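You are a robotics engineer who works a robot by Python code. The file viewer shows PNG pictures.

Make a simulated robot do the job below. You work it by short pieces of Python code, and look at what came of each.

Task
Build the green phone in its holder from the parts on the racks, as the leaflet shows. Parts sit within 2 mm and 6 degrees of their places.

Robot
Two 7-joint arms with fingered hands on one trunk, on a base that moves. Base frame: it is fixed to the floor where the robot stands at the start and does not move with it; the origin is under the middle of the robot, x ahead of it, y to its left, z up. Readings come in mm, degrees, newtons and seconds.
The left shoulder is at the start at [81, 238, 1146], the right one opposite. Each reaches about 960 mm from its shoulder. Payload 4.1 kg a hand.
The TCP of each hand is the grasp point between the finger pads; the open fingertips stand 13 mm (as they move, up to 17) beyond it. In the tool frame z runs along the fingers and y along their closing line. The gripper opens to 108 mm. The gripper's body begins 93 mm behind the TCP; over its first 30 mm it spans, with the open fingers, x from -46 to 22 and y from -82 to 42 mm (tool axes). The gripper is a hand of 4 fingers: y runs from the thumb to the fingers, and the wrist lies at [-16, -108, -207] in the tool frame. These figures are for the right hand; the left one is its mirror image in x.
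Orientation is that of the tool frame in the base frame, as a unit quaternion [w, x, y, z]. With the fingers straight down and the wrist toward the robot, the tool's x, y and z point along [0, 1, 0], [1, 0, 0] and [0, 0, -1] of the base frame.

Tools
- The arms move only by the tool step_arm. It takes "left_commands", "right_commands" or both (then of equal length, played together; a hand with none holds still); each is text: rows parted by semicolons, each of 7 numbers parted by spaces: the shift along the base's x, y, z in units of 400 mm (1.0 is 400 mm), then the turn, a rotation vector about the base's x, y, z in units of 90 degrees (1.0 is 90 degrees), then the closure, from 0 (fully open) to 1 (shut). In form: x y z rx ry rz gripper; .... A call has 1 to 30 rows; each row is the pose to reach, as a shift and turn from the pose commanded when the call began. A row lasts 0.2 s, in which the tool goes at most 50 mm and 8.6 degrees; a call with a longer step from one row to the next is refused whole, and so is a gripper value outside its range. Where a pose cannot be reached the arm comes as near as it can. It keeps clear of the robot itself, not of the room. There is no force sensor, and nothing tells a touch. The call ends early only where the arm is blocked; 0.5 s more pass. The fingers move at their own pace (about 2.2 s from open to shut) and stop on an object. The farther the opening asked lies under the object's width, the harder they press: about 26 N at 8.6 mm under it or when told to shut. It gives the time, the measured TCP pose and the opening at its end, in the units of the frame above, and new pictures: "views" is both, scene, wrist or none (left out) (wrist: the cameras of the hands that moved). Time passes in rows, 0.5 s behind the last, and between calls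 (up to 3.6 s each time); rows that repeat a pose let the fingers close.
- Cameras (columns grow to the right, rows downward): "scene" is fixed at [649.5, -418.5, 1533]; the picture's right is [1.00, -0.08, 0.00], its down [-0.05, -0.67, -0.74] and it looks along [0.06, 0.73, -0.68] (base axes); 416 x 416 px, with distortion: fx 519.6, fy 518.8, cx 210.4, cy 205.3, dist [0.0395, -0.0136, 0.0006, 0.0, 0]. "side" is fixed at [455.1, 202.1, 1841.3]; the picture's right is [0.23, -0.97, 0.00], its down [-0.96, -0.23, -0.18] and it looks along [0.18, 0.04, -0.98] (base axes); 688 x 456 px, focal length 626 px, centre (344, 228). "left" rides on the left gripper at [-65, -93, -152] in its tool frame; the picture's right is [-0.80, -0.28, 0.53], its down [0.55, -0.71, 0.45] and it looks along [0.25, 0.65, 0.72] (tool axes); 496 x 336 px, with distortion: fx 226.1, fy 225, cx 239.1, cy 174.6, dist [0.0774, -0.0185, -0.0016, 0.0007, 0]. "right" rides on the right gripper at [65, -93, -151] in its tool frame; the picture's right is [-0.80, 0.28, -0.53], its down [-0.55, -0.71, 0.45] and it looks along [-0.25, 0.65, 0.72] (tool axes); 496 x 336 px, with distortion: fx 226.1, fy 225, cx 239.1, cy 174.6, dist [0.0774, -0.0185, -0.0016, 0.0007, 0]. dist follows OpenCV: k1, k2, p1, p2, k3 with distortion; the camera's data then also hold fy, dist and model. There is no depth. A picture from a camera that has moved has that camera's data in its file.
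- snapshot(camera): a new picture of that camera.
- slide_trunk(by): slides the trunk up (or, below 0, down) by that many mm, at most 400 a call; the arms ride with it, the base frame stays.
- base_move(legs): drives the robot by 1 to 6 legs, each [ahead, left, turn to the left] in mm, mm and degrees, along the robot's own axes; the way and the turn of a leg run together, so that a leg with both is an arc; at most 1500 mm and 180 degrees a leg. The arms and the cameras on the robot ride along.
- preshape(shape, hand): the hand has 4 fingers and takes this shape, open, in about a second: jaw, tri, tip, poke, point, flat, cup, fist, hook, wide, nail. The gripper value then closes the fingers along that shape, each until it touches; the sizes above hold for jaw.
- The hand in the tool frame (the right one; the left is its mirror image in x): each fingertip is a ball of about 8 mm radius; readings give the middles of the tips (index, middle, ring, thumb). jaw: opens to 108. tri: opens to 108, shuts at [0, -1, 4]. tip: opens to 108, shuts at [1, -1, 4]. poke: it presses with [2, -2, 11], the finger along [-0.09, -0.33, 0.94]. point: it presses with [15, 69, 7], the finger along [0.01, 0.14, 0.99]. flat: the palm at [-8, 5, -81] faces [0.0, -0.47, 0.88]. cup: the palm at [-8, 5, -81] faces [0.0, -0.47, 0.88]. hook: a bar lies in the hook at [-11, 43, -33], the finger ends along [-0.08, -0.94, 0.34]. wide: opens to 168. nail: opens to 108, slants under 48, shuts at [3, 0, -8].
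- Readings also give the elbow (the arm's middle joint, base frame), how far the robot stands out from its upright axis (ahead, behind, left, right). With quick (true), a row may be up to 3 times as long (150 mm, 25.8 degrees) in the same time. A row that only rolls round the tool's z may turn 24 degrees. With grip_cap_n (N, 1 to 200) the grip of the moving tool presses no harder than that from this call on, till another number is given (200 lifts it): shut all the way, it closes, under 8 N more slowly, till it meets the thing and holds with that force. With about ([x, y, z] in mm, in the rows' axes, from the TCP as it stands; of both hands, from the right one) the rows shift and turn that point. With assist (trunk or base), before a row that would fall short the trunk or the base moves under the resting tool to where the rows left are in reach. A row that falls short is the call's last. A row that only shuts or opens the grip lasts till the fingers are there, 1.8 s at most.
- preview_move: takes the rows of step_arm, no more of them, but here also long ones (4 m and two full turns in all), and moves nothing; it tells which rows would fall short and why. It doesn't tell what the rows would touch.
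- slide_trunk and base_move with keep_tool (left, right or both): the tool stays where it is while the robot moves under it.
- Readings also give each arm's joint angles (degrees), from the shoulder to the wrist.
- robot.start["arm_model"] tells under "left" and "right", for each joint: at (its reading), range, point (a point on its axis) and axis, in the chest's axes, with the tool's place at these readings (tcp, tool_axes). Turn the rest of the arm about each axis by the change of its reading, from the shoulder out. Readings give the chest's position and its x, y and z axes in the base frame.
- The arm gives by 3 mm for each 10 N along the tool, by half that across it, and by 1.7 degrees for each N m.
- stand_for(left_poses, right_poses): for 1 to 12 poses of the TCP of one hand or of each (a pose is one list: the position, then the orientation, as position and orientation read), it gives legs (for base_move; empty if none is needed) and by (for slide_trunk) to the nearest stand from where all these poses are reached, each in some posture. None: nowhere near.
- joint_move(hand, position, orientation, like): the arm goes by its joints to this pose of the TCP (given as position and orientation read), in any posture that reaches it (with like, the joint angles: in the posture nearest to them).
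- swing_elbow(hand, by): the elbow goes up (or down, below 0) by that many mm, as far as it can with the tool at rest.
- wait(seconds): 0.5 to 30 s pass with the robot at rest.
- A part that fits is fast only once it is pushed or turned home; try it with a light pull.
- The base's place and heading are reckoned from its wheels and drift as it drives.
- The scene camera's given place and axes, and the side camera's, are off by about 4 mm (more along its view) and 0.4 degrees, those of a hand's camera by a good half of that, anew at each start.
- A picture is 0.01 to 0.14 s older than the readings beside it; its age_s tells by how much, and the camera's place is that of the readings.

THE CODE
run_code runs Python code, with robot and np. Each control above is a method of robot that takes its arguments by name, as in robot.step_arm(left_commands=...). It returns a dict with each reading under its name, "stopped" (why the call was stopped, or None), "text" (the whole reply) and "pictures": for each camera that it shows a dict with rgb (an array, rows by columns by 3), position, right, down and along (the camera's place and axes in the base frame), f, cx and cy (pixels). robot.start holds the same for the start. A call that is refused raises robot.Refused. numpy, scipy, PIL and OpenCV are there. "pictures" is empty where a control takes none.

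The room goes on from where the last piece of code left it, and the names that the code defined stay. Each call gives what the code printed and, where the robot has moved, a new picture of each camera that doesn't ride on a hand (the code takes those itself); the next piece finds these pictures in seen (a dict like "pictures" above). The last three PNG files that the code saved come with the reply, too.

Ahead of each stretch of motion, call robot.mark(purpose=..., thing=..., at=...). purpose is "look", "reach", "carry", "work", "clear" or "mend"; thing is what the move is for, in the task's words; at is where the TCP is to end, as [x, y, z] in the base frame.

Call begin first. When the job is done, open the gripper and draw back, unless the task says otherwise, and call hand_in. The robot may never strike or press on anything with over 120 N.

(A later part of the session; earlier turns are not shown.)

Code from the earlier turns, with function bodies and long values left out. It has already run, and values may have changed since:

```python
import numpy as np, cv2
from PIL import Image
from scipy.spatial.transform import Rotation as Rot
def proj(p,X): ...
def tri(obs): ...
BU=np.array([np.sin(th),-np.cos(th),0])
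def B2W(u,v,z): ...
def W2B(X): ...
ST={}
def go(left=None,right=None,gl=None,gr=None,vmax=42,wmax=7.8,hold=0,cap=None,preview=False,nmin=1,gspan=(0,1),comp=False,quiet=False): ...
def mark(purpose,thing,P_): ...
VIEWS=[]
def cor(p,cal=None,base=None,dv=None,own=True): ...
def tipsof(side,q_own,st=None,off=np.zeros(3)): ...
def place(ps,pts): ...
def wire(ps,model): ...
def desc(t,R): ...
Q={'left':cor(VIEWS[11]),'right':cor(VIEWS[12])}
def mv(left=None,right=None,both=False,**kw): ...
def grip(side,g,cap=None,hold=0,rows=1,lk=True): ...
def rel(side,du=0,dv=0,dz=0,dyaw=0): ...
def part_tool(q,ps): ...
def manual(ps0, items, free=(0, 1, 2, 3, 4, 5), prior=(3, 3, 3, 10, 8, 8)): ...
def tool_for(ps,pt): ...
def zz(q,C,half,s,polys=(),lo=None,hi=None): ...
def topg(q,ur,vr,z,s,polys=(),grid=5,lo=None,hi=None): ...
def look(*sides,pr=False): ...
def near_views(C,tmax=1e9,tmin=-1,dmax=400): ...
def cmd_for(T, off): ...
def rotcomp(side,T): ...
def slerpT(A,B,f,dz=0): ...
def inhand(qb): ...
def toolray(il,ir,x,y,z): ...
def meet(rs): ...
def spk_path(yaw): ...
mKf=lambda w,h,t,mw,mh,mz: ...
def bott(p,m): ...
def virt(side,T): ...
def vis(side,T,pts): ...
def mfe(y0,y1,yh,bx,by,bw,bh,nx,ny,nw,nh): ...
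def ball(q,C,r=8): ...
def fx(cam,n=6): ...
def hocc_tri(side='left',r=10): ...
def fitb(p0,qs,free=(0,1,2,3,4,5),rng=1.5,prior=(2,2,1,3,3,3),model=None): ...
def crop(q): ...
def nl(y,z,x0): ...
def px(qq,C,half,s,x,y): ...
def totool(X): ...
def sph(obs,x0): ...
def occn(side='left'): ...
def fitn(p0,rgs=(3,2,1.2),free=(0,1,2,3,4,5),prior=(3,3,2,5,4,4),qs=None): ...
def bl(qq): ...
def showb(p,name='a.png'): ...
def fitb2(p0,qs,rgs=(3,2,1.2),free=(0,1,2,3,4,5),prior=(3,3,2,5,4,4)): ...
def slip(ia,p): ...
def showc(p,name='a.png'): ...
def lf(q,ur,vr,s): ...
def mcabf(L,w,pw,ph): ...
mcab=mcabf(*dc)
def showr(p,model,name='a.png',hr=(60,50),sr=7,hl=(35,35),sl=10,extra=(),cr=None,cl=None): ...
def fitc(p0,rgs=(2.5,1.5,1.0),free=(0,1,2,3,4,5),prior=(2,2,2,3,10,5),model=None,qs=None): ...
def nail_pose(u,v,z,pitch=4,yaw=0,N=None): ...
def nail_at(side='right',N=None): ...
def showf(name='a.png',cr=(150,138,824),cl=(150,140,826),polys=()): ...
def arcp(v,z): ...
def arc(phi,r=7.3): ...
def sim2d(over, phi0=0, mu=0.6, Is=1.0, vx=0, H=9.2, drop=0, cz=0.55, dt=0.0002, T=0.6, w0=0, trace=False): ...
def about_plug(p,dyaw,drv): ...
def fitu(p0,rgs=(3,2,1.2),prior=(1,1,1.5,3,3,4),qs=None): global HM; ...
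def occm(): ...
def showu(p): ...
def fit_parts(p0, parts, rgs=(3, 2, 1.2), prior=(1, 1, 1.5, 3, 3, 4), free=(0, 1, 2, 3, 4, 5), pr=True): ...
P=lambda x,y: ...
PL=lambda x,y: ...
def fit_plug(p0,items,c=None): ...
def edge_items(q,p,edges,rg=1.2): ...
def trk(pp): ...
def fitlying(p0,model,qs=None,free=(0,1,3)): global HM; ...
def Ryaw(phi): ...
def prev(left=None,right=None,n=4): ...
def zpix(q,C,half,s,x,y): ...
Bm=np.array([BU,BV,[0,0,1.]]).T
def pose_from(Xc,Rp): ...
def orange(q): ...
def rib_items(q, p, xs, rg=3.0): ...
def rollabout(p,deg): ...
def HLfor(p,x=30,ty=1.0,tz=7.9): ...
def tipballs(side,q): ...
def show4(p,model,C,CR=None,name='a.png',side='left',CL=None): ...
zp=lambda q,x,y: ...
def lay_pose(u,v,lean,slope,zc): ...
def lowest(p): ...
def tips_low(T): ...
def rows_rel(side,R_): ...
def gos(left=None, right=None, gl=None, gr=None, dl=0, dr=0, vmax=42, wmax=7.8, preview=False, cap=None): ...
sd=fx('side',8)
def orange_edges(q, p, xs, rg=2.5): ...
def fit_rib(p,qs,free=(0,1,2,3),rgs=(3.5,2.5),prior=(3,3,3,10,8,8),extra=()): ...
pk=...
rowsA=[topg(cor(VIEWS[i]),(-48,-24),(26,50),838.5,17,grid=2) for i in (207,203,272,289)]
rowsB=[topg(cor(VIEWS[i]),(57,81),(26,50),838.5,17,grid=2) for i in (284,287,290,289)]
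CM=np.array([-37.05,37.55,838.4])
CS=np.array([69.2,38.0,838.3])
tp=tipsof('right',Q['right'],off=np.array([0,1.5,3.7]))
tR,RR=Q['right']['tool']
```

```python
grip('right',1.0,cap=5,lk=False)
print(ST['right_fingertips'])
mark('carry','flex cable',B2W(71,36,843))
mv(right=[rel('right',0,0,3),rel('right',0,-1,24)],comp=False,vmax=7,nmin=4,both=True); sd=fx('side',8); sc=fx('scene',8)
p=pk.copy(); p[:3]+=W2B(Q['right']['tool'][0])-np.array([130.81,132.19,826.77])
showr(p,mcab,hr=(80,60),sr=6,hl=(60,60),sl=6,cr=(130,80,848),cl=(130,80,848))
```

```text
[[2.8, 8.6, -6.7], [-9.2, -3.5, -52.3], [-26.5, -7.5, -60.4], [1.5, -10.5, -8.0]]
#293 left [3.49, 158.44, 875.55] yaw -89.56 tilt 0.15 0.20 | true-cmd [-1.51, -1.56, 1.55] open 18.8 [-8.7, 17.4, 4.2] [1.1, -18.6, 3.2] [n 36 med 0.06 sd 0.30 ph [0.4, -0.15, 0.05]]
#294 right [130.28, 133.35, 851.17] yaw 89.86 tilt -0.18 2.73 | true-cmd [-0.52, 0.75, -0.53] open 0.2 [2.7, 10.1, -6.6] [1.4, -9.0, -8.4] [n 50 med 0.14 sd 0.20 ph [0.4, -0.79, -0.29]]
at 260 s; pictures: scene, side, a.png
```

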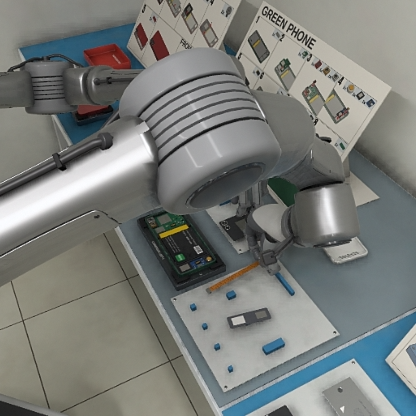

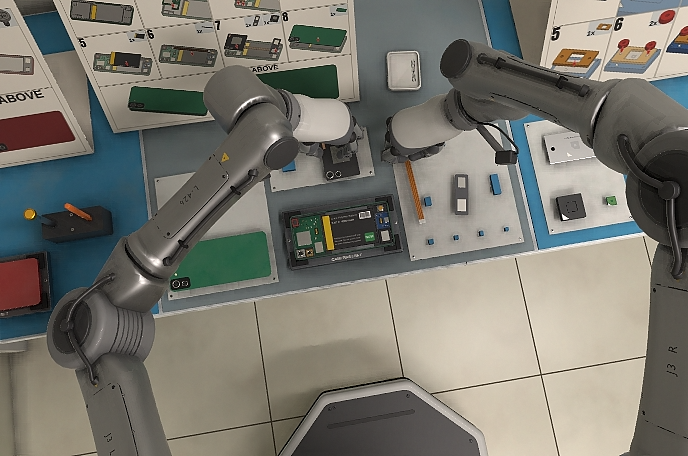

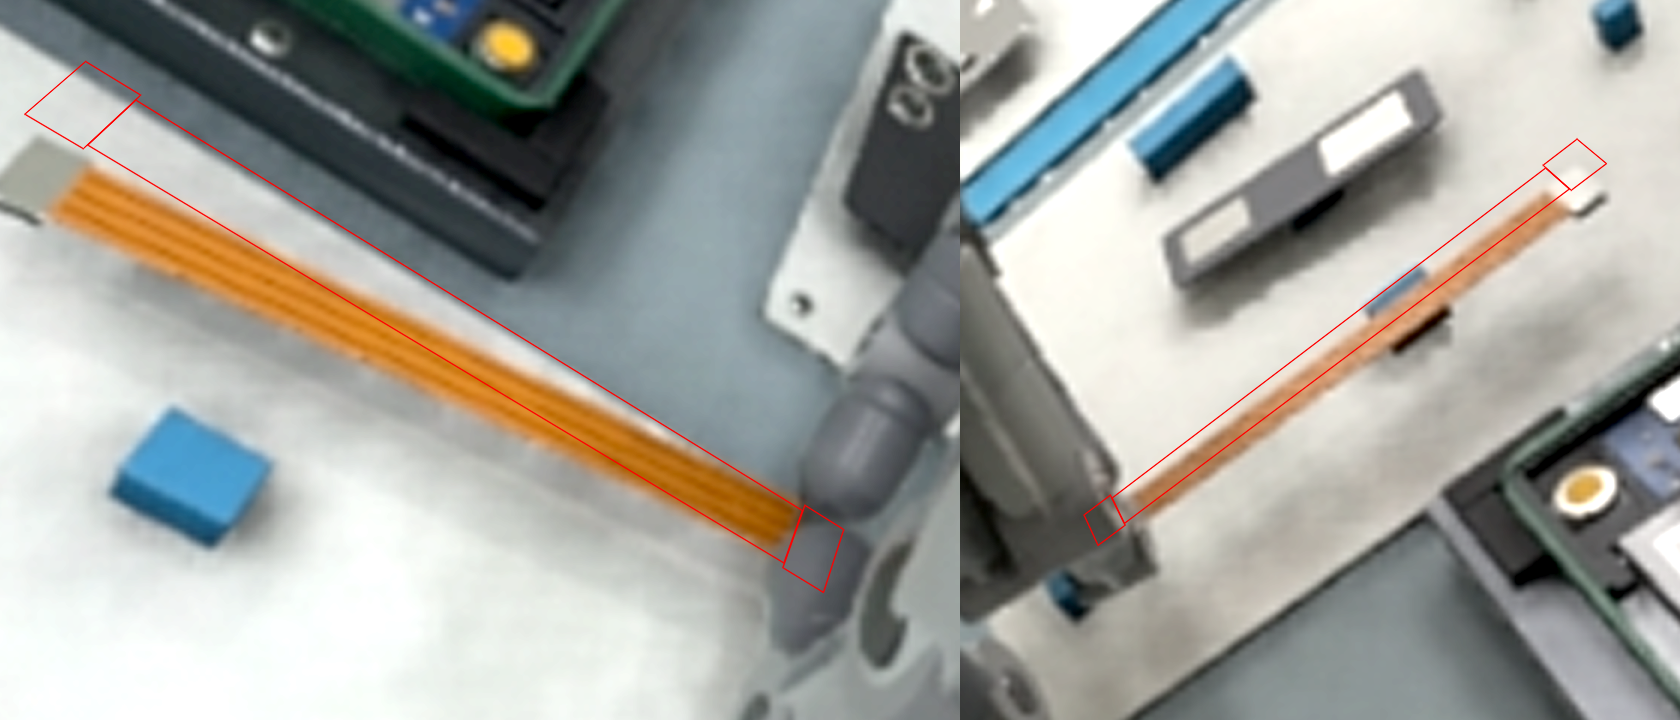

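```python
Cc=B2W(130,80,848)
uR=proj(Q['right'],Cc)[0]-[80,60]+np.array([42,175])/6; uL=proj(Q['left'],Cc)[0]-[60,60]+np.array([1580-960,187])/6
Xp,r=tri([(Q['right'],uR),(Q['left'],uL)]); print(W2B(Xp).round(1),r)
def pose_ends(Xa,Xb,roll=0):   # Xa: part x=-53, Xb: part x=+53
    ex_=(Xb-Xa)/np.linalg.norm(Xb-Xa); ez_=np.array([0,0,1.])-ex_*ex_[2]; ez_/=np.linalg.norm(ez_)
    return rollabout(pose_from(Xa+ex_*52.8,np.array([ex_,np.cross(ez_,ex_),ez_]).T),roll)
p=pose_ends(Xp,place(p,[(53,0,0)])[0]-1.0*BU)
def endedges(q,p,s,rg=1.5):
    return edge_items(q,p,[((s*56.14,-3.5,0.2),(s*56.14,3.5,0.2))],rg)
qs=[(Q['left'],(-42,-25,0,20,38),(-1,)),(Q['right'],(-42,-25,0,20,38),(-1,)),(sd,(-42,-20,0,20),(-1,)),(sc,(-42,-20,0,20),())]
p=fit_rib(p,qs,free=(0,1,2,3,4,5),rgs=(4,2.5,2.5),prior=(3,3,3,10,10,10))
pH=p.copy(); ptR=part_tool(Q['right'],pH); print(ptR[0].round(2),'plug in tool',(ptR[0]+ptR[1]@[53.1,0,0]).round(2)); print(np.degrees(Rot.from_matrix(ptR[1]@np.diag([-1,1,-1.])).as_rotvec()).round(2))
showr(p,mcab,hr=(85,60),sr=6,hl=(60,60),sl=6,cr=(130,80,845),cl=(130,80,845))
```

```text
[133.8  25.6 840.1] [array([-0.7, -0.6]), array([-0.4,  0.5])]
manual [130.89, 78.58, 844.31, 93.91, 4.46, -0.42] res [0.0, 0.5, 0.7, 0.5, -0.1, 0.5, -0.2, 0.4, 0.2, 0.4, 1.3, 0.4, 0.0, 0.1, 0.5, 0.2, 0.3, 0.1, 0.6, 0.0, 0.1, -1.2, -0.5, -0.7, -1.0, -0.9, -0.5, -0.7, -0.6, -0.8, 0.9, -0.4, 0.0, -0.5, 0.1, -0.3, 0.3, -0.4, -0.3]
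manual [130.9, 78.56, 844.29, 93.92, 4.47, -0.68] res [0.1, 0.3, 0.4, 0.5, 0.0, 0.3, 0.0, 0.1, 0.2, 0.3, 1.2, 0.4, 0.3, 0.2, 0.3, 0.2, 0.1, 0.0, 0.5, 0.2, 0.1, -1.1, -0.4, -0.6, -0.6, -0.6, -0.5, -0.6, -0.5, -0.7, 1.0, -0.3, -0.3, -0.5, -0.3, -0.3, 0.1, -0.3, -0.3]
manual [130.91, 78.55, 844.28, 93.9, 4.49, -0.67] res [0.1, 0.3, 0.3, 0.5, -0.0, 0.2, 0.0, 0.2, 0.2, 0.2, 1.0, 0.4, 0.2, 0.2, 0.4, 0.2, 0.2, 0.0, 0.4, 0.2, 0.0, -1.1, -0.4, -0.5, -0.5, -0.7, -0.3, -0.7, -0.5, -0.6, 1.0, -0.3, -0.2, -0.5, -0.2, -0.3, 0.0, -0.3, -0.3]
[54.8 -1.1  7. ] plug in tool [2.  2.9 2.9]
[ 3.6 -4.5 -4.1]
at 260 s; pictures: a.png
```

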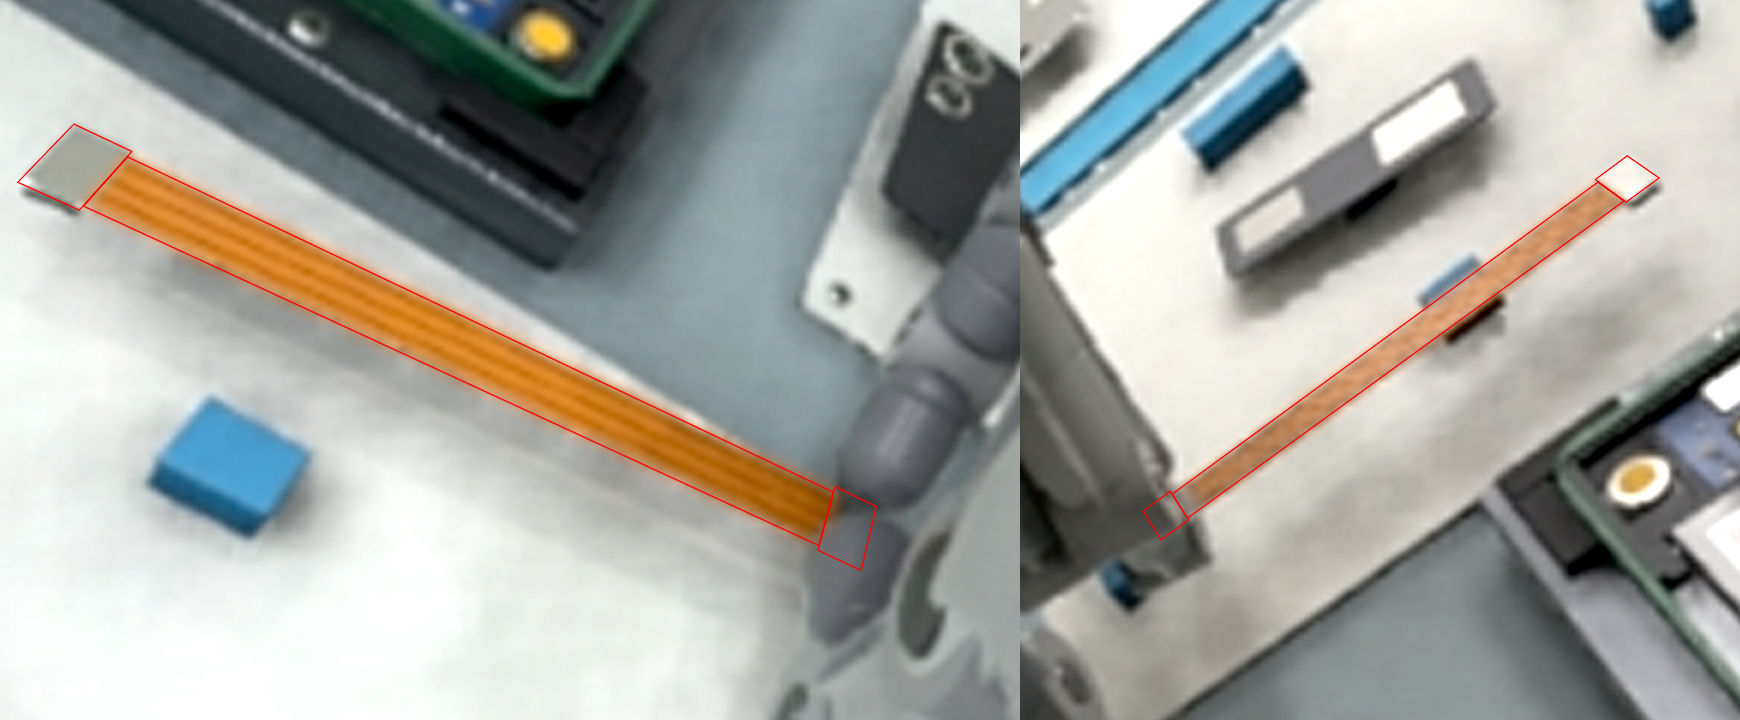

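```python
def cab_at(u,v,z,yaw,droop=0):   # pinched plug (x=+53.1) top at u,v,z
    Rp=Bm@Rot.from_euler('z',yaw,degrees=True).as_matrix()@Rot.from_euler('y',-droop,degrees=True).as_matrix()
    return pose_from(B2W(u,v,z)-Rp@[53.1,0,0],Rp)
Wp=[cab_at(120,108,862,72,1.5),cab_at(95,68,861,35,0),cab_at(69.2,38,850,0.25,0)]
W=[tool_for(p,ptR) for p in Wp]; print([desc(*w) for w in W])
Wc=[rotcomp('right',cmd_for(w,o)) for w,o in zip(W,[(-0.5,0,-0.7),(-1.5,-1,-1),(-2.3,-1.5,-1)])]
go(right=Wc,preview=True,vmax=20,wmax=6.5)
go(right=Wc,vmax=20,wmax=6.5,quiet=True)
look('left','right'); sd=fx('side',8); sc=fx('scene',8); print(ST['stopped'],ST['right_joint angles'])
def pw(side,pt): t,R=Q[side]['tool']; return pose_from(t+R@pt[0],R@pt[1])
p=pw('right',ptR); print(p.round(2))
showr(p,mcab,hr=(85,60),sr=6,hl=(90,60),sl=6,cr=(16,38,846),cl=(6,38,846))
```

```text
['[123.62, 108.83, 864.64] yaw 67.80 tilt -1.63 4.44', '[98.45, 66.53, 863.59] yaw 30.71 tilt 0.52 5.75', '[71.2, 34.82, 852.59] yaw -4.04 tilt 3.70 4.43']
17 rows every row is in reach
right fingertips at the last pose, as now bent (base frame): [[668.0, 194.0, 861.0], [658.0, 173.0, 910.0], [660.0, 154.0, 916.0], [650.0, 187.0, 861.0]]
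#295 left [3.59, 158.35, 875.47] yaw -89.59 tilt 0.20 0.10 | true-cmd [-1.41, -1.65, 1.47] open 18.8 [-8.7, 17.4, 4.2] [1.1, -18.6, 3.2] [n 23 med 0.04 sd 0.32 ph [0.4, 0.16, 0.21]]
#296 right [71.91, 33.97, 852.07] yaw -3.93 tilt 3.47 4.46 | true-cmd [-1.58, -2.35, -1.52] open 1.0 [2.7, 10.1, -6.6] [1.4, -9.0, -8.4] [n 24 med 0.06 sd 0.30 ph [0.4, -0.15, 0.05]]
None [105.7, 40.2, -109.8, 117.5, -130.4, 64.1, -58.0]
[ 16.8  36.8 849.5   0.3  -0.2   0. ]
at 264 s; pictures: scene, side
```

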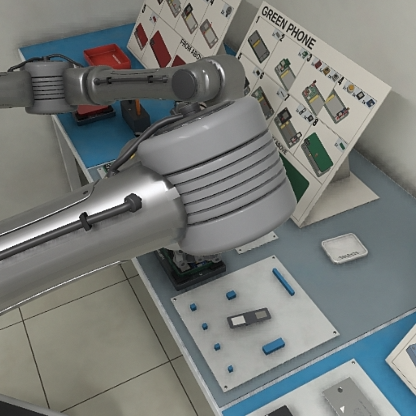

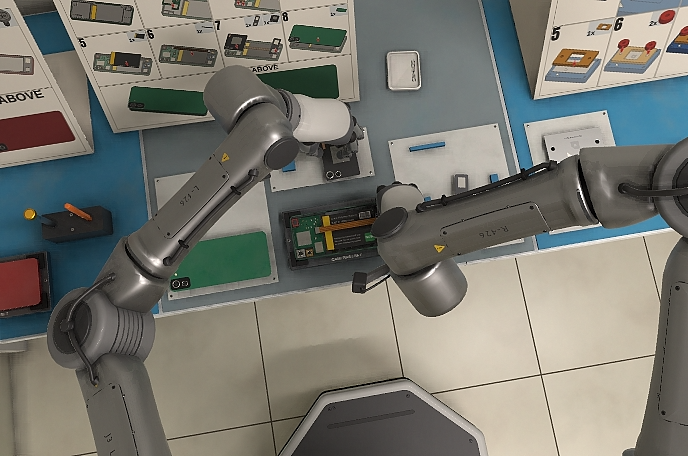

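```python
qs=[(Q['left'],(-42,-25,0,20,38),(-1,)),(Q['right'],(-42,-25,0,20,38),(-1,)),(sd,(-42,-20,0,20),())]
p=fit_rib(p,qs,free=(0,1,2,3,4,5),rgs=(4,2.5,2.5),prior=(3,3,3,10,10,10))
print('ends',[W2B(x).round(2).tolist() for x in place(p,[(-53.1,0,0),(53.1,0,0)])])
showr(p,mcab,name='d.png',hr=(85,60),sr=6,hl=(90,60),sl=6,cr=(16,38,846),cl=(6,38,846))
```

```text
manual [18.68, 37.58, 845.88, -0.65, 1.89, -3.52] res [-1.2, -1.0, 1.9, -0.3, -0.0, 1.1, -1.0, -1.1, -0.7, 0.1, -0.4, 0.6, 0.9, 0.5, 0.5, 0.5, 0.8, 0.6, 0.5]
manual [17.4, 37.7, 845.44, -0.72, -0.21, -4.36] res [-1.4, 1.2, -1.2, 1.4, -1.1, 1.5, -0.4, -1.1, 0.6, -0.8, 0.7, -0.9, 0.5, 0.0, 0.5, 0.6, 0.4, 0.5, 0.4, 0.4]
manual [17.05, 37.73, 845.3, -0.75, -0.43, -4.88] res [-1.8, 1.2, -1.4, 1.4, -0.9, 1.5, -0.3, 0.5, -0.9, 1.0, -0.7, 0.7, -1.1, 0.3, -0.5, 0.5, 0.6, 0.3, 0.5, 0.3, 0.5]
ends [[-35.85, 38.41, 840.78], [69.95, 37.05, 849.82]]
at 264 s; pictures: none, as the robot has not moved
```

```python
showr(p,mcab,name='a.png',hr=(85,60),sr=5,hl=(100,60),sl=5,cr=(16,38,846),cl=(-2,38,846))
def conn(C): return [(np.array([B2W(C[0]+a,C[1]+b,C[2]) for a,b in((-3,-5),(3,-5),(3,5),(-3,5))]),(0,255,255))]
Image.fromarray(np.hstack([zz(Q['right'],B2W(-36,38,841),(25,25),14,wire(p,mcab)+conn(CM)),zz(Q['left'],B2W(-36,38,841),(25,25),14,wire(p,mcab)+conn(CM)),zz(sd,B2W(-30,38,841),(14,25),14,wire(p,mcab)+conn(CM))])).save('b.png')
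```

```text
at 264 s; pictures: a.png, b.png
```

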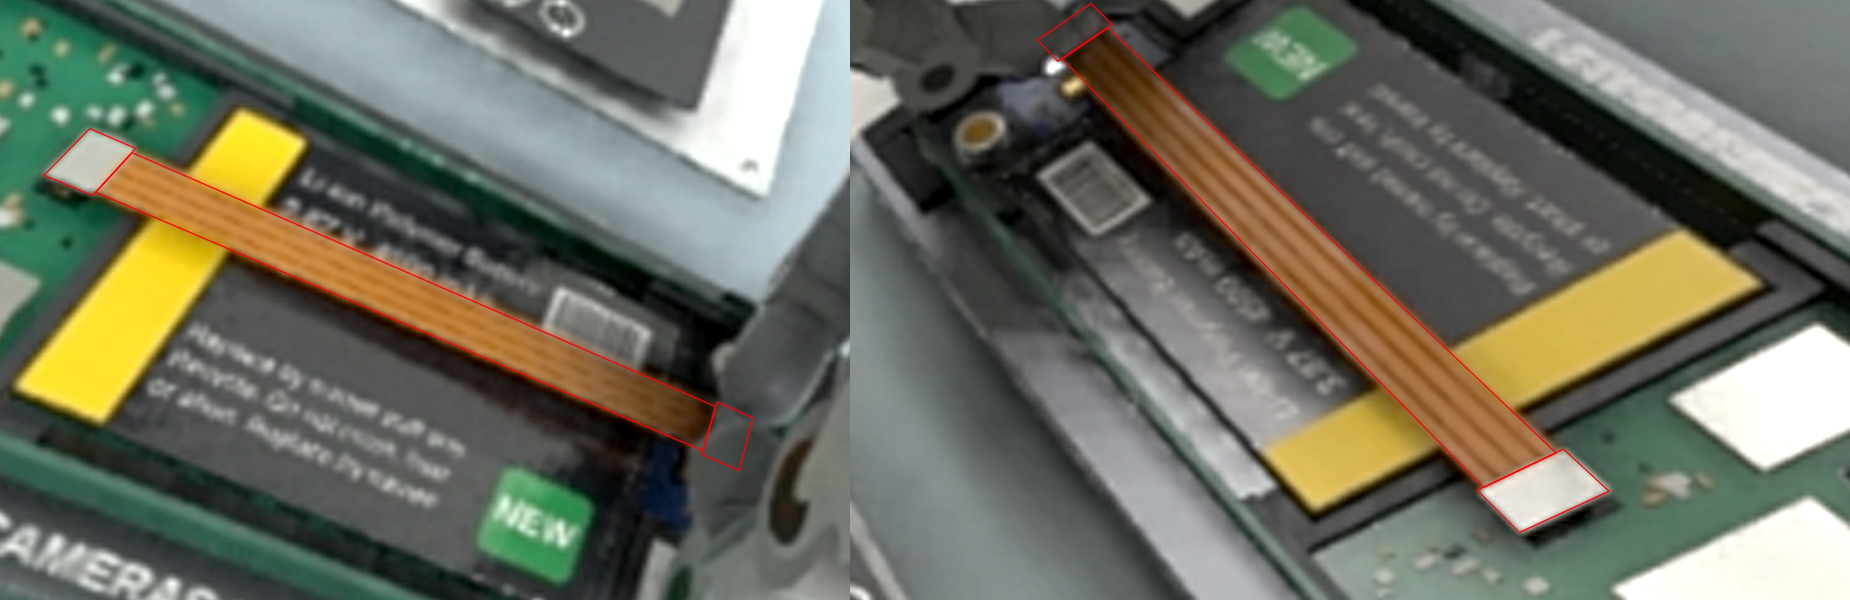

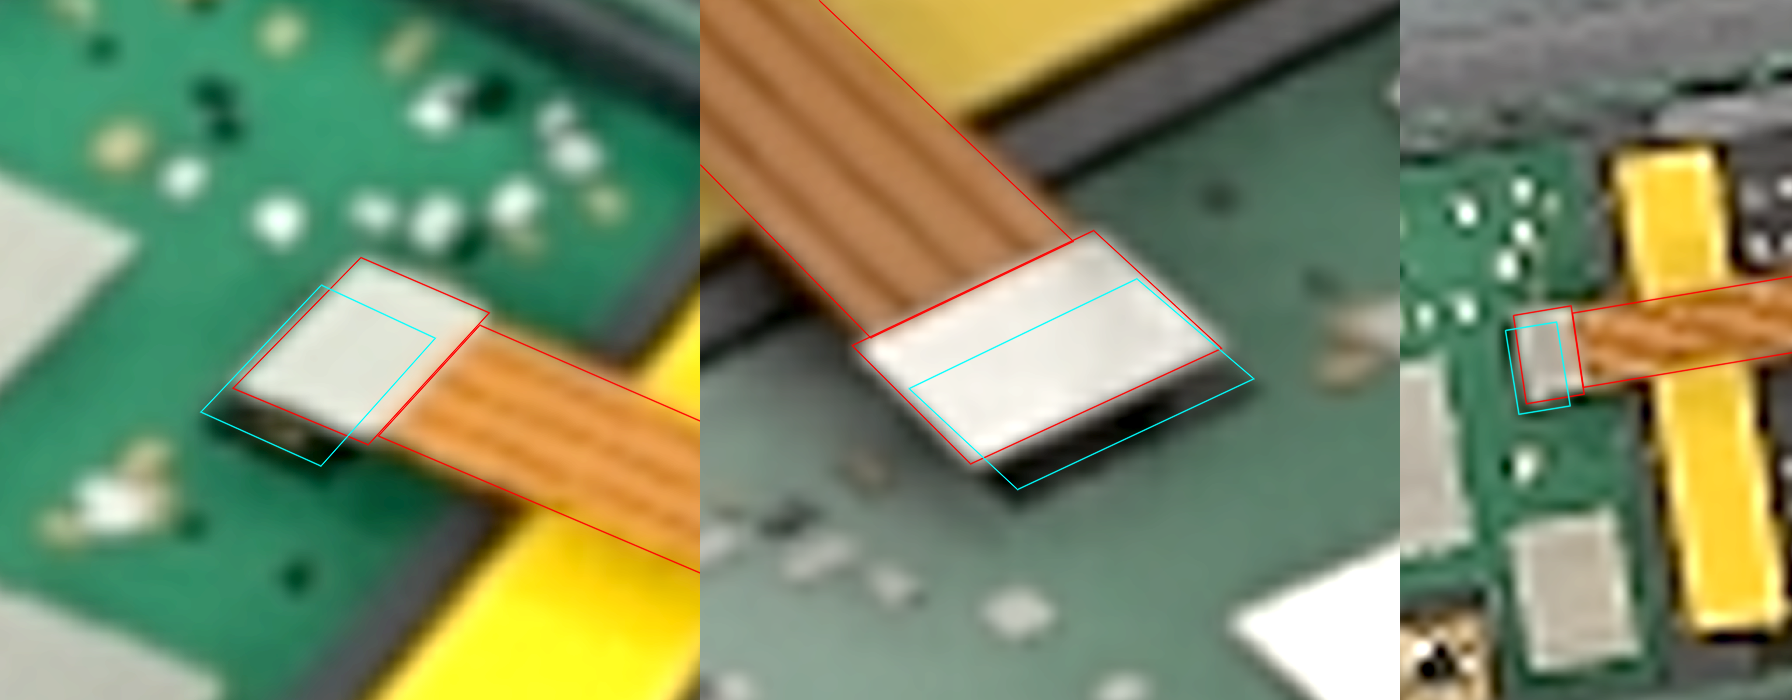

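```python
pH=p.copy(); ptR=part_tool(Q['right'],pH); print('plug in tool',(ptR[0]+ptR[1]@[53.1,0,0]).round(2))
pT=cab_at(69.15,38.0,842.0,0.25,0.6); T=tool_for(pT,ptR); print(desc(*T))
mv(right=[slerpT(Q['right']['tool'],T,0.5),T],vmax=3.5,wmax=2,both=True); sd=fx('side',8)
p=pw('right',ptR); print('pred',p.round(2))
qs=[(Q['left'],(-42,-25,0,20,38),(-1,)),(Q['right'],(-42,-25,0,20,38),(-1,)),(sd,(-42,-20,0,20),())]
p=fit_rib(p,qs,free=(0,1,2,3,4,5),rgs=(4,2.5,2.5),prior=(3,3,3,10,10,10))
print('ends',[W2B(x).round(2).tolist() for x in place(p,[(-53.1,0,0),(53.1,0,0)])])
def showcab(p):
    w=wire(p,mcab)+conn(CM)+conn(CS)
    Image.fromarray(np.vstack([np.hstack([zz(Q['right'],B2W(16,38,841),(85,60),5,w),zz(Q['left'],B2W(-2,38,841),(100,60),5,w)]),np.hstack([zz(Q['right'],B2W(-36,38,841),(18,18),12,w),zz(Q['left'],B2W(-36,38,841),(18,18),12,w),zz(Q['right'],B2W(69,38,841),(20.5,18),12,w),zz(Q['left'],B2W(69,38,841),(21,18),12,w)])[:,:1850]])).save('a.png')
showcab(p)
```

```text
plug in tool [2.  2.8 2.6]
[71.33, 34.95, 844.08] yaw -3.17 tilt 3.77 8.80
#297 left [4.16, 158.55, 874.79] yaw -89.55 tilt 0.04 0.12 | true-cmd [-0.84, -1.45, 0.79] open 18.8 [-8.7, 17.4, 4.2] [1.1, -18.6, 3.2] [n 22 med 0.10 sd 0.24 ph [0.4, 0.16, 0.21]]
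#298 right [70.88, 35.15, 846.12] yaw -3.56 tilt 4.11 8.52 | true-cmd [-2.02, -2.15, 0.53] open 0.7 [2.7, 10.1, -6.6] [1.4, -9.0, -8.4] [n 26 med 0.04 sd 0.22 ph [0.4, -0.15, 0.05]]
pred [ 15.6  38.4 843.3  -0.2   0.3  -0.8]
manual [16.38, 38.61, 842.11, -0.19, 2.76, -1.21] res [2.1, -1.8, 0.9, -1.1, 1.4, -1.2, 1.6, -1.3, 1.4, -1.4, -1.4, 1.5, -1.8, -0.0, -1.1, 0.7, -0.7, 0.8, -0.4, 1.0, 1.6, -0.5, 0.1, -0.5, 0.1, -0.5, 0.1, -0.3, -0.3]
manual [16.39, 38.58, 842.2, -0.19, 2.82, -1.11] res [-1.0, 1.7, -0.8, 1.7, -0.8, 1.7, -1.0, -0.7, 0.9, -1.4, 0.1, -1.1, 0.4, -0.7, 0.5, -0.1, 1.0, 0.8, -0.5, -0.5, -0.5, 0.0, -0.3, 0.0, -0.3, -0.3]
manual [16.42, 38.58, 842.21, -0.2, 2.89, -1.11] res [-1.0, 1.7, -0.8, 1.7, -0.8, 1.6, -1.0, -0.6, 0.9, -1.4, 0.1, -1.0, 0.3, -0.6, 0.5, -0.1, 1.0, 0.7, -0.5, -0.5, -0.5, -0.0, -0.3, 0.0, -0.3, -0.2]
ends [[-36.67, 38.79, 841.19], [69.51, 38.36, 843.22]]
at 265 s; pictures: scene, side, a.png
```

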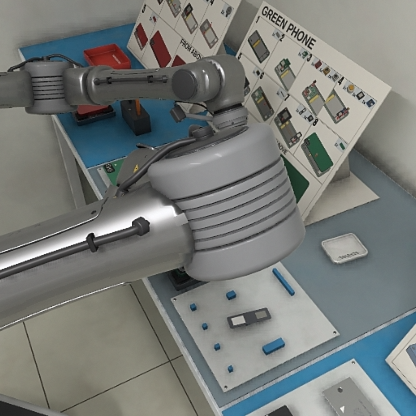

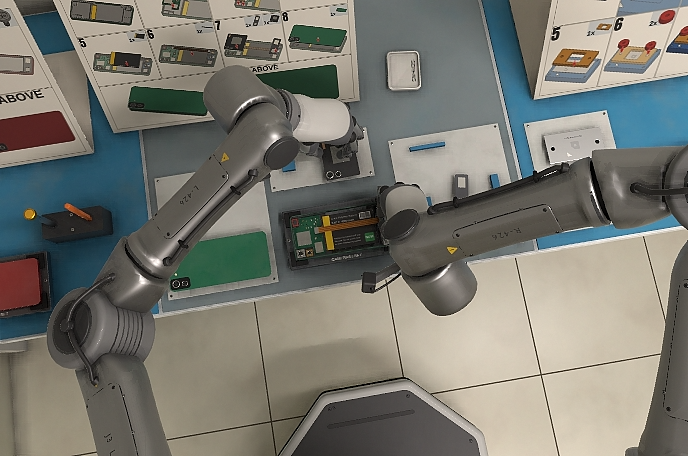

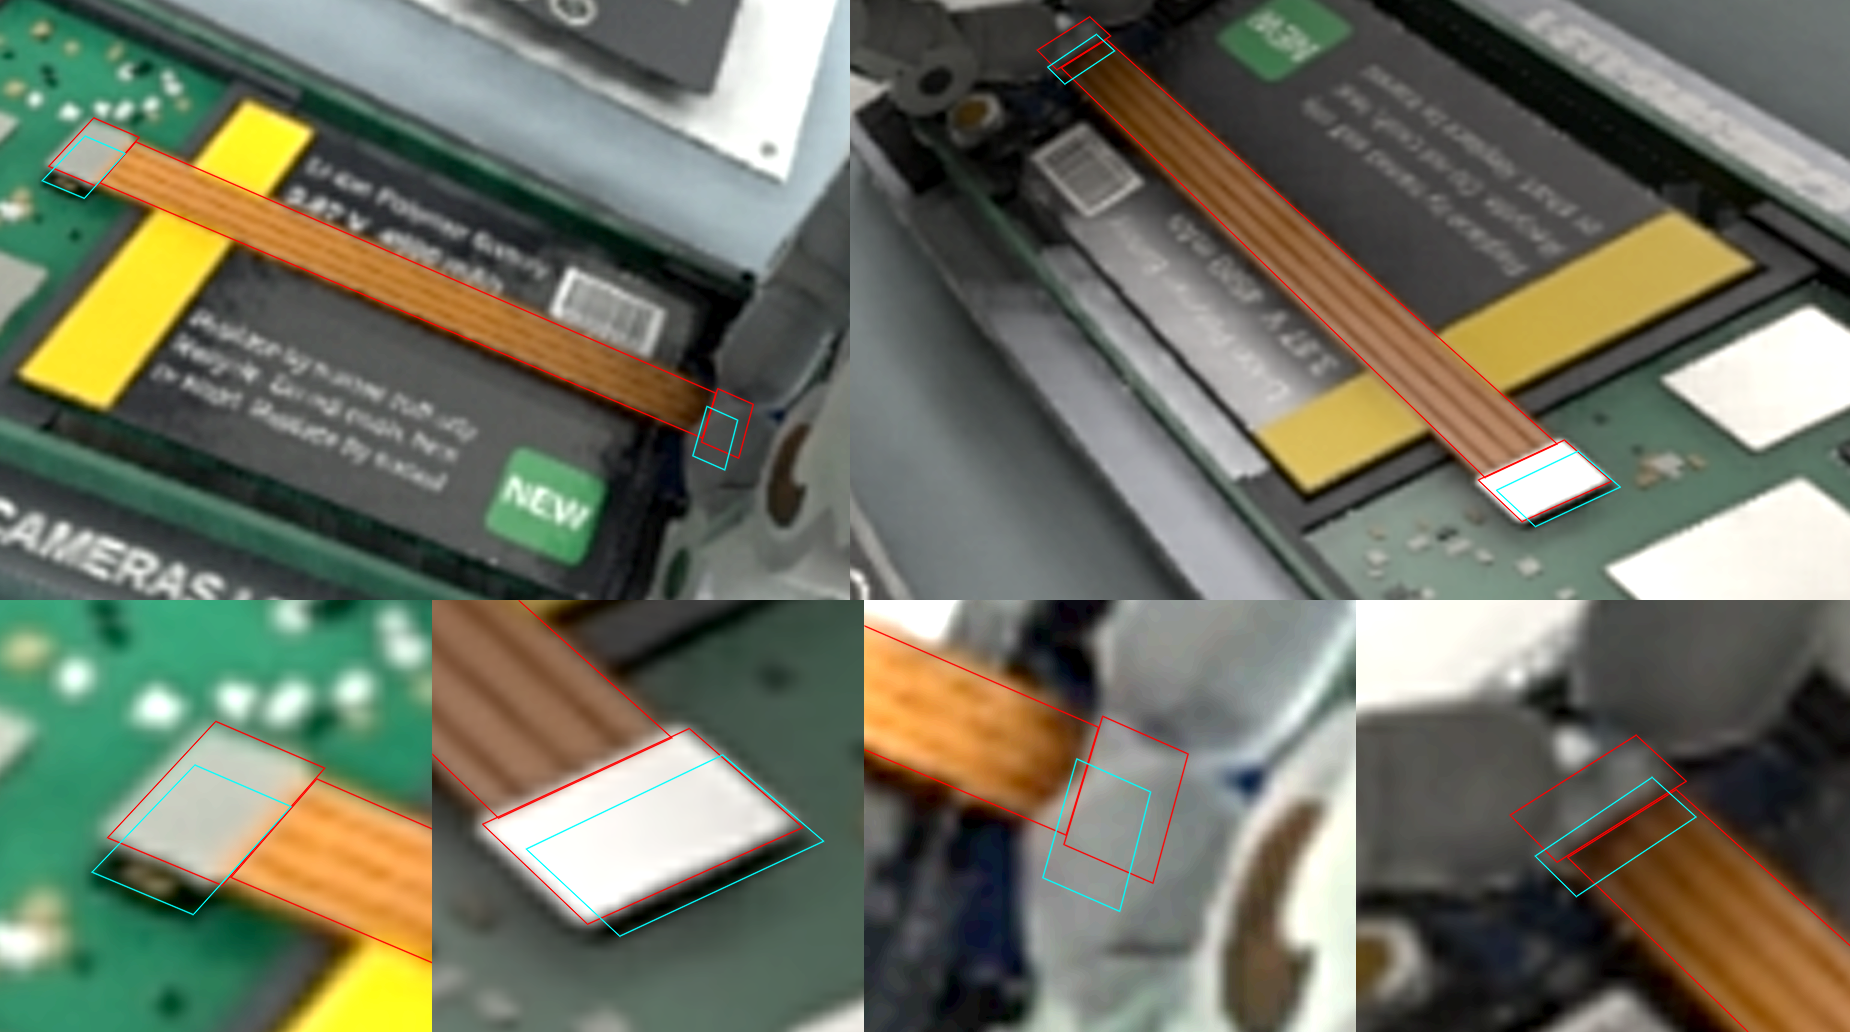

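```python
def fitcab(p,free=(0,1,2,3,4,5)):
    qs=[(Q['left'],(-42,-25,0,20,38),(-1,)),(Q['right'],(-42,-25,0,20,38),(-1,)),(sd,(-42,-20,0,20),())]
    for rg in (3.5,2.5,2.5):
        items=[]
        for q,xr,en in qs:
            items+=orange_edges(q,p,xr,rg)
            if en: items+=edge_items(q,p,[((-49.35,-3,0.1),(-49.35,3,0.1)),((-56.14,-3.5,0.2),(-56.14,3.5,0.2)),((-55,-5.25,0.2),(-50.5,-5.25,0.2)),((-55,5.25,0.2),(-50.5,5.25,0.2))],rg*0.6)
        p=manual(p,items,free=free,prior=(3,3,3,10,3,10))
    print('ends',[W2B(x).round(2).tolist() for x in place(p,[(-53.1,0,0),(53.1,0,0)])]); return p
p=fitcab(p); ptR=part_tool(Q['right'],p)
mv(right=[rel('right',0,-0.5,-1.9,0.45)],comp=False,both=True); sd=fx('side',8)
p=fitcab(pw('right',ptR)); showcab(p)
```

```text
manual [16.31, 38.6, 842.15, -0.18, 2.77, -1.03] res [-1.2, 1.4, -1.0, 1.5, -1.2, 1.6, -1.5, 1.4, -1.1, -1.1, 0.6, 1.1, 1.3, -1.9, 0.0, -1.3, 0.6, -0.8, 0.8, -0.3, 1.3, 0.6, 2.0, -0.6, -1.2, -0.3, -0.2, -0.5, -0.0, -0.4, 0.1, -0.4, -0.2]
manual [16.32, 38.58, 842.19, -0.2, 2.41, -1.13] res [-1.1, 1.5, -0.8, 1.6, -0.7, 1.5, -0.8, -1.1, -1.3, 0.4, 1.1, 1.0, -1.5, 0.3, -1.1, 0.4, -0.6, 0.7, -0.2, 0.9, 0.8, 2.0, -0.6, -1.4, -0.6, -0.5, -0.5, 0.0, -0.3, 0.0, -0.3, -0.3]
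manual [16.35, 38.57, 842.19, -0.22, 2.5, -1.17] res [-1.1, 1.5, -0.8, 1.5, -0.8, 1.6, -0.9, -1.1, -1.3, 0.3, 1.3, 1.0, -1.4, 0.2, -1.1, 0.5, -0.6, 0.5, -0.1, 1.0, 0.8, 2.1, -1.0, -1.2, -0.5, -0.5, -0.5, 0.0, -0.3, 0.0, -0.3, -0.1]
ends [[-36.74, 38.8, 841.11], [69.44, 38.34, 843.27]]
#299 left [3.58, 158.4, 875.48] yaw -89.54 tilt 0.17 0.19 | true-cmd [-1.42, -1.6, 1.48] open 18.8 [-8.7, 17.4, 4.2] [1.1, -18.6, 3.2] [n 22 med 0.06 sd 0.34 ph [0.4, -0.15, 0.05]]
#300 right [71.25, 34.2, 843.31] yaw -3.04 tilt 4.08 8.77 | true-cmd [-1.66, -2.6, -0.38] open 0.8 [2.7, 10.1, -6.6] [1.4, -9.0, -8.4] [n 28 med 0.06 sd 0.19 ph [0.4, -0.15, 0.05]]
manual [16.22, 36.98, 841.09, 0.15, 2.55, -0.33] res [-1.4, 0.5, -1.1, 1.2, -0.7, 1.3, -0.6, 0.2, 0.1, -0.6, 0.5, 1.5, -1.4, 0.5, -0.7, 0.6, -0.6, 0.3, -0.7, 0.2, -0.7, 0.4, -0.4, -0.9, 1.0, 0.8, 0.6, 0.9, 0.6, 1.0, 0.6, 0.7]
manual [16.24, 36.98, 841.15, 0.13, 2.24, -0.39] res [-1.6, 0.8, -1.0, 1.1, -0.8, 1.3, -0.4, 0.1, -0.1, -0.6, 0.7, 1.3, -1.3, 0.4, -0.5, 0.6, -0.7, 0.4, -0.7, 0.2, -0.3, 0.3, -0.6, -0.8, 0.8, 0.6, 0.5, 0.8, 0.5, 0.8, 0.5, 0.7]
manual [16.25, 36.98, 841.17, 0.13, 2.22, -0.42] res [-1.5, 1.0, -1.0, 1.0, -0.8, 1.2, -0.6, -0.2, 0.2, -0.6, 0.4, 1.4, -1.2, 0.5, -0.5, 0.6, -0.7, 0.3, -0.7, 0.3, -0.4, 0.3, -0.6, -1.0, 0.7, 0.7, 0.5, 0.8, 0.5, 0.8, 0.5, 0.7]
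ends [[-36.85, 36.86, 840.78], [69.35, 37.09, 841.56]]
at 266 s; pictures: scene, side, a.png
```

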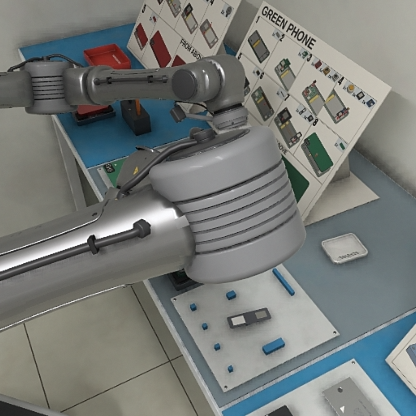

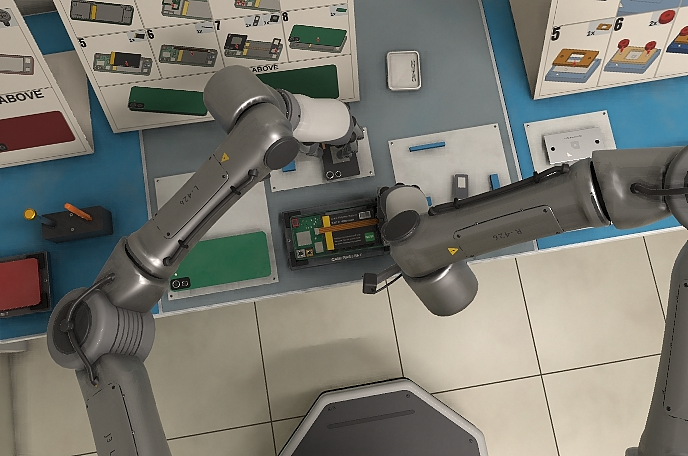

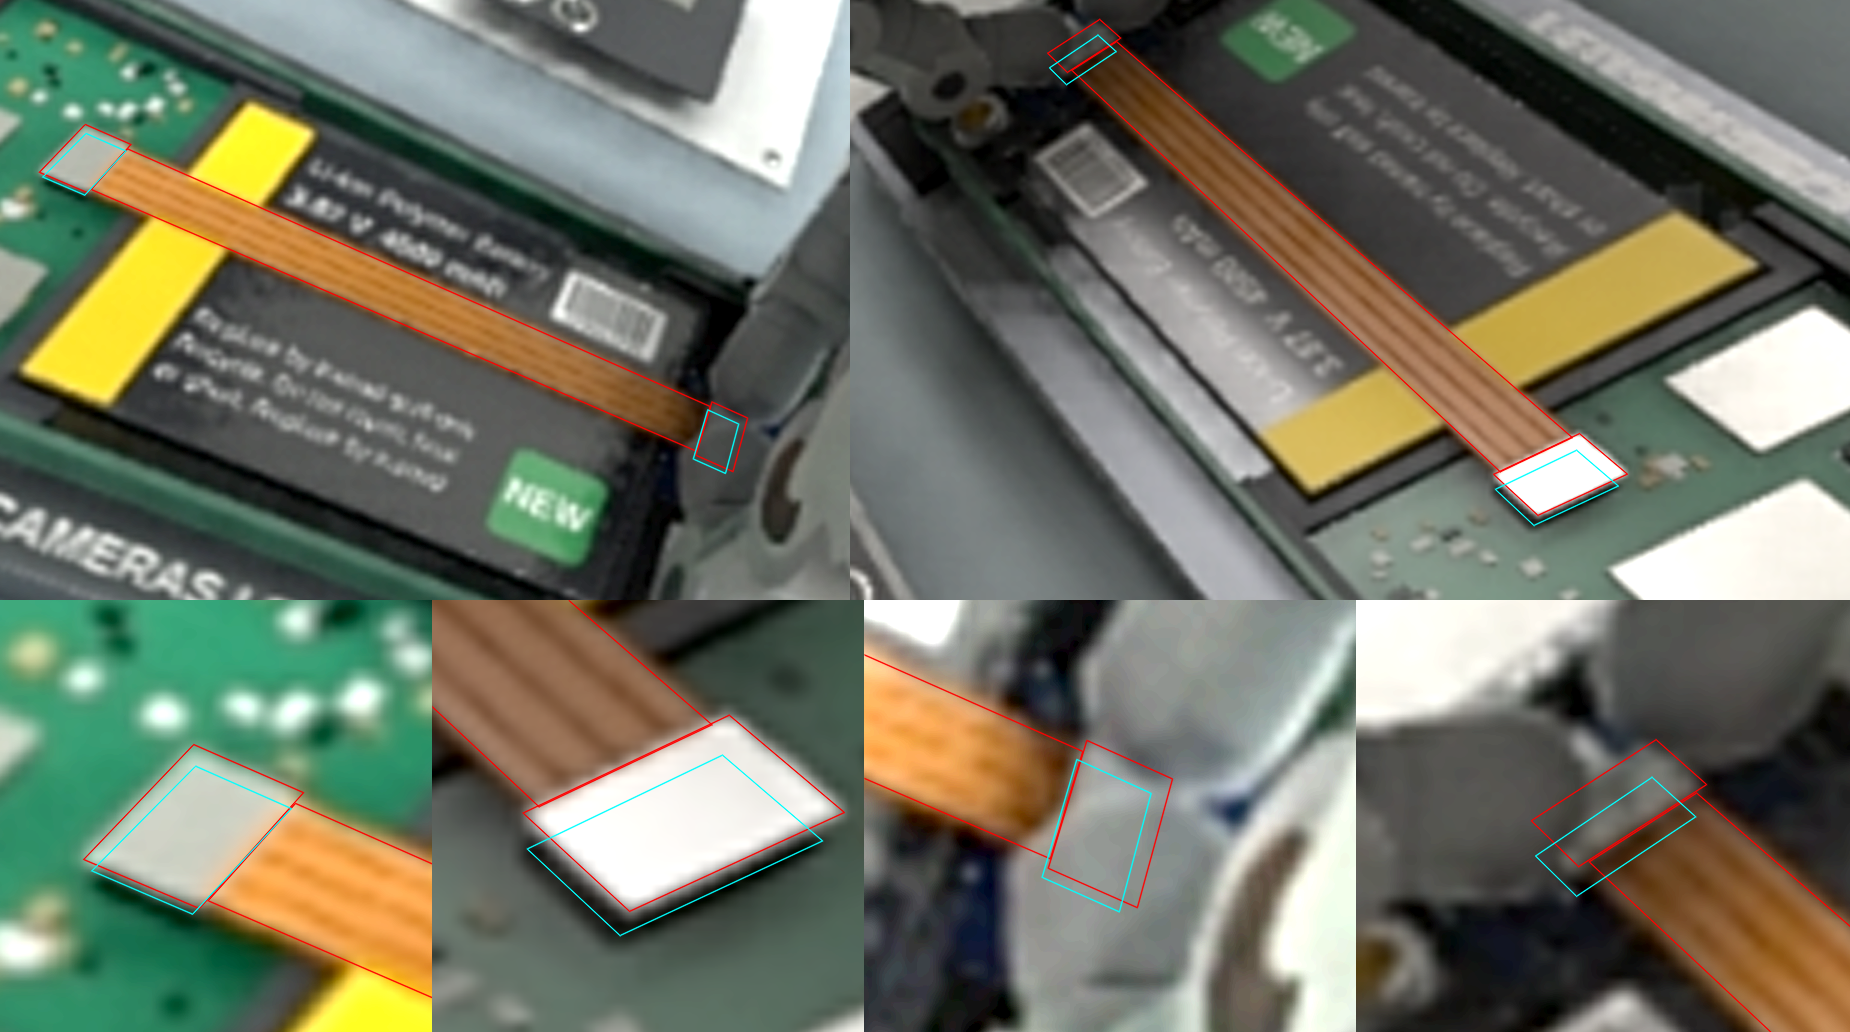

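```python
ptR=part_tool(Q['right'],p)
mv(right=[rel('right',-0.1,0.75,0.25,0)],comp=False,both=True); sd=fx('side',8)
p=fitcab(pw('right',ptR)); showcab(p)
```

```text
#301 left [3.45, 158.24, 875.7] yaw -89.55 tilt 0.23 0.20 | true-cmd [-1.55, -1.76, 1.7] open 18.8 [-8.7, 17.4, 4.2] [1.1, -18.6, 3.2] [n 21 med 0.04 sd 0.36 ph [0.4, 0.09, 0.18]]
#302 right [70.79, 35.76, 843.35] yaw -3.06 tilt 3.95 8.66 | true-cmd [-2.02, -1.79, -0.59] open 0.7 [2.7, 10.1, -6.6] [1.4, -9.0, -8.4] [n 26 med 0.07 sd 0.30 ph [0.4, -0.15, 0.05]]
manual [15.75, 38.89, 841.12, 0.19, 1.88, 0.11] res [-1.5, 0.5, -1.0, 1.5, -1.3, 1.4, -0.9, 1.5, -0.1, 0.2, 0.2, 0.5, 1.8, -1.6, 0.4, -0.5, 0.8, -0.4, 0.6, -0.4, 0.3, -0.7, 0.5, -0.0, -0.7, -0.6, 0.3, -0.6, 0.1, -0.2, 0.1, -0.2, -0.3]
manual [15.78, 38.9, 841.12, 0.2, 1.48, 0.07] res [-1.2, 0.7, -1.0, 1.4, -1.2, 1.2, -0.9, 1.4, 0.1, 0.3, 0.1, 0.2, 1.6, -1.2, 0.6, -0.4, 0.7, -0.5, 0.5, -0.6, 0.2, -0.0, -0.5, -0.7, 0.0, -0.5, -0.0, -0.4, -0.0, -0.4, -0.4]
manual [15.78, 38.9, 841.12, 0.24, 1.51, 0.05] res [-1.1, 0.8, -1.0, 1.4, -1.2, 1.2, -0.9, 1.3, 0.2, 0.2, -0.0, 0.2, 1.6, -1.1, 0.6, -0.5, 0.7, -0.5, 0.5, -0.6, 0.2, -0.2, -0.4, -0.8, 0.1, -0.5, 0.0, -0.3, 0.0, -0.3, -0.3]
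ends [[-37.32, 38.68, 841.16], [68.88, 39.12, 841.08]]
at 266 s; pictures: scene, side, a.png
```

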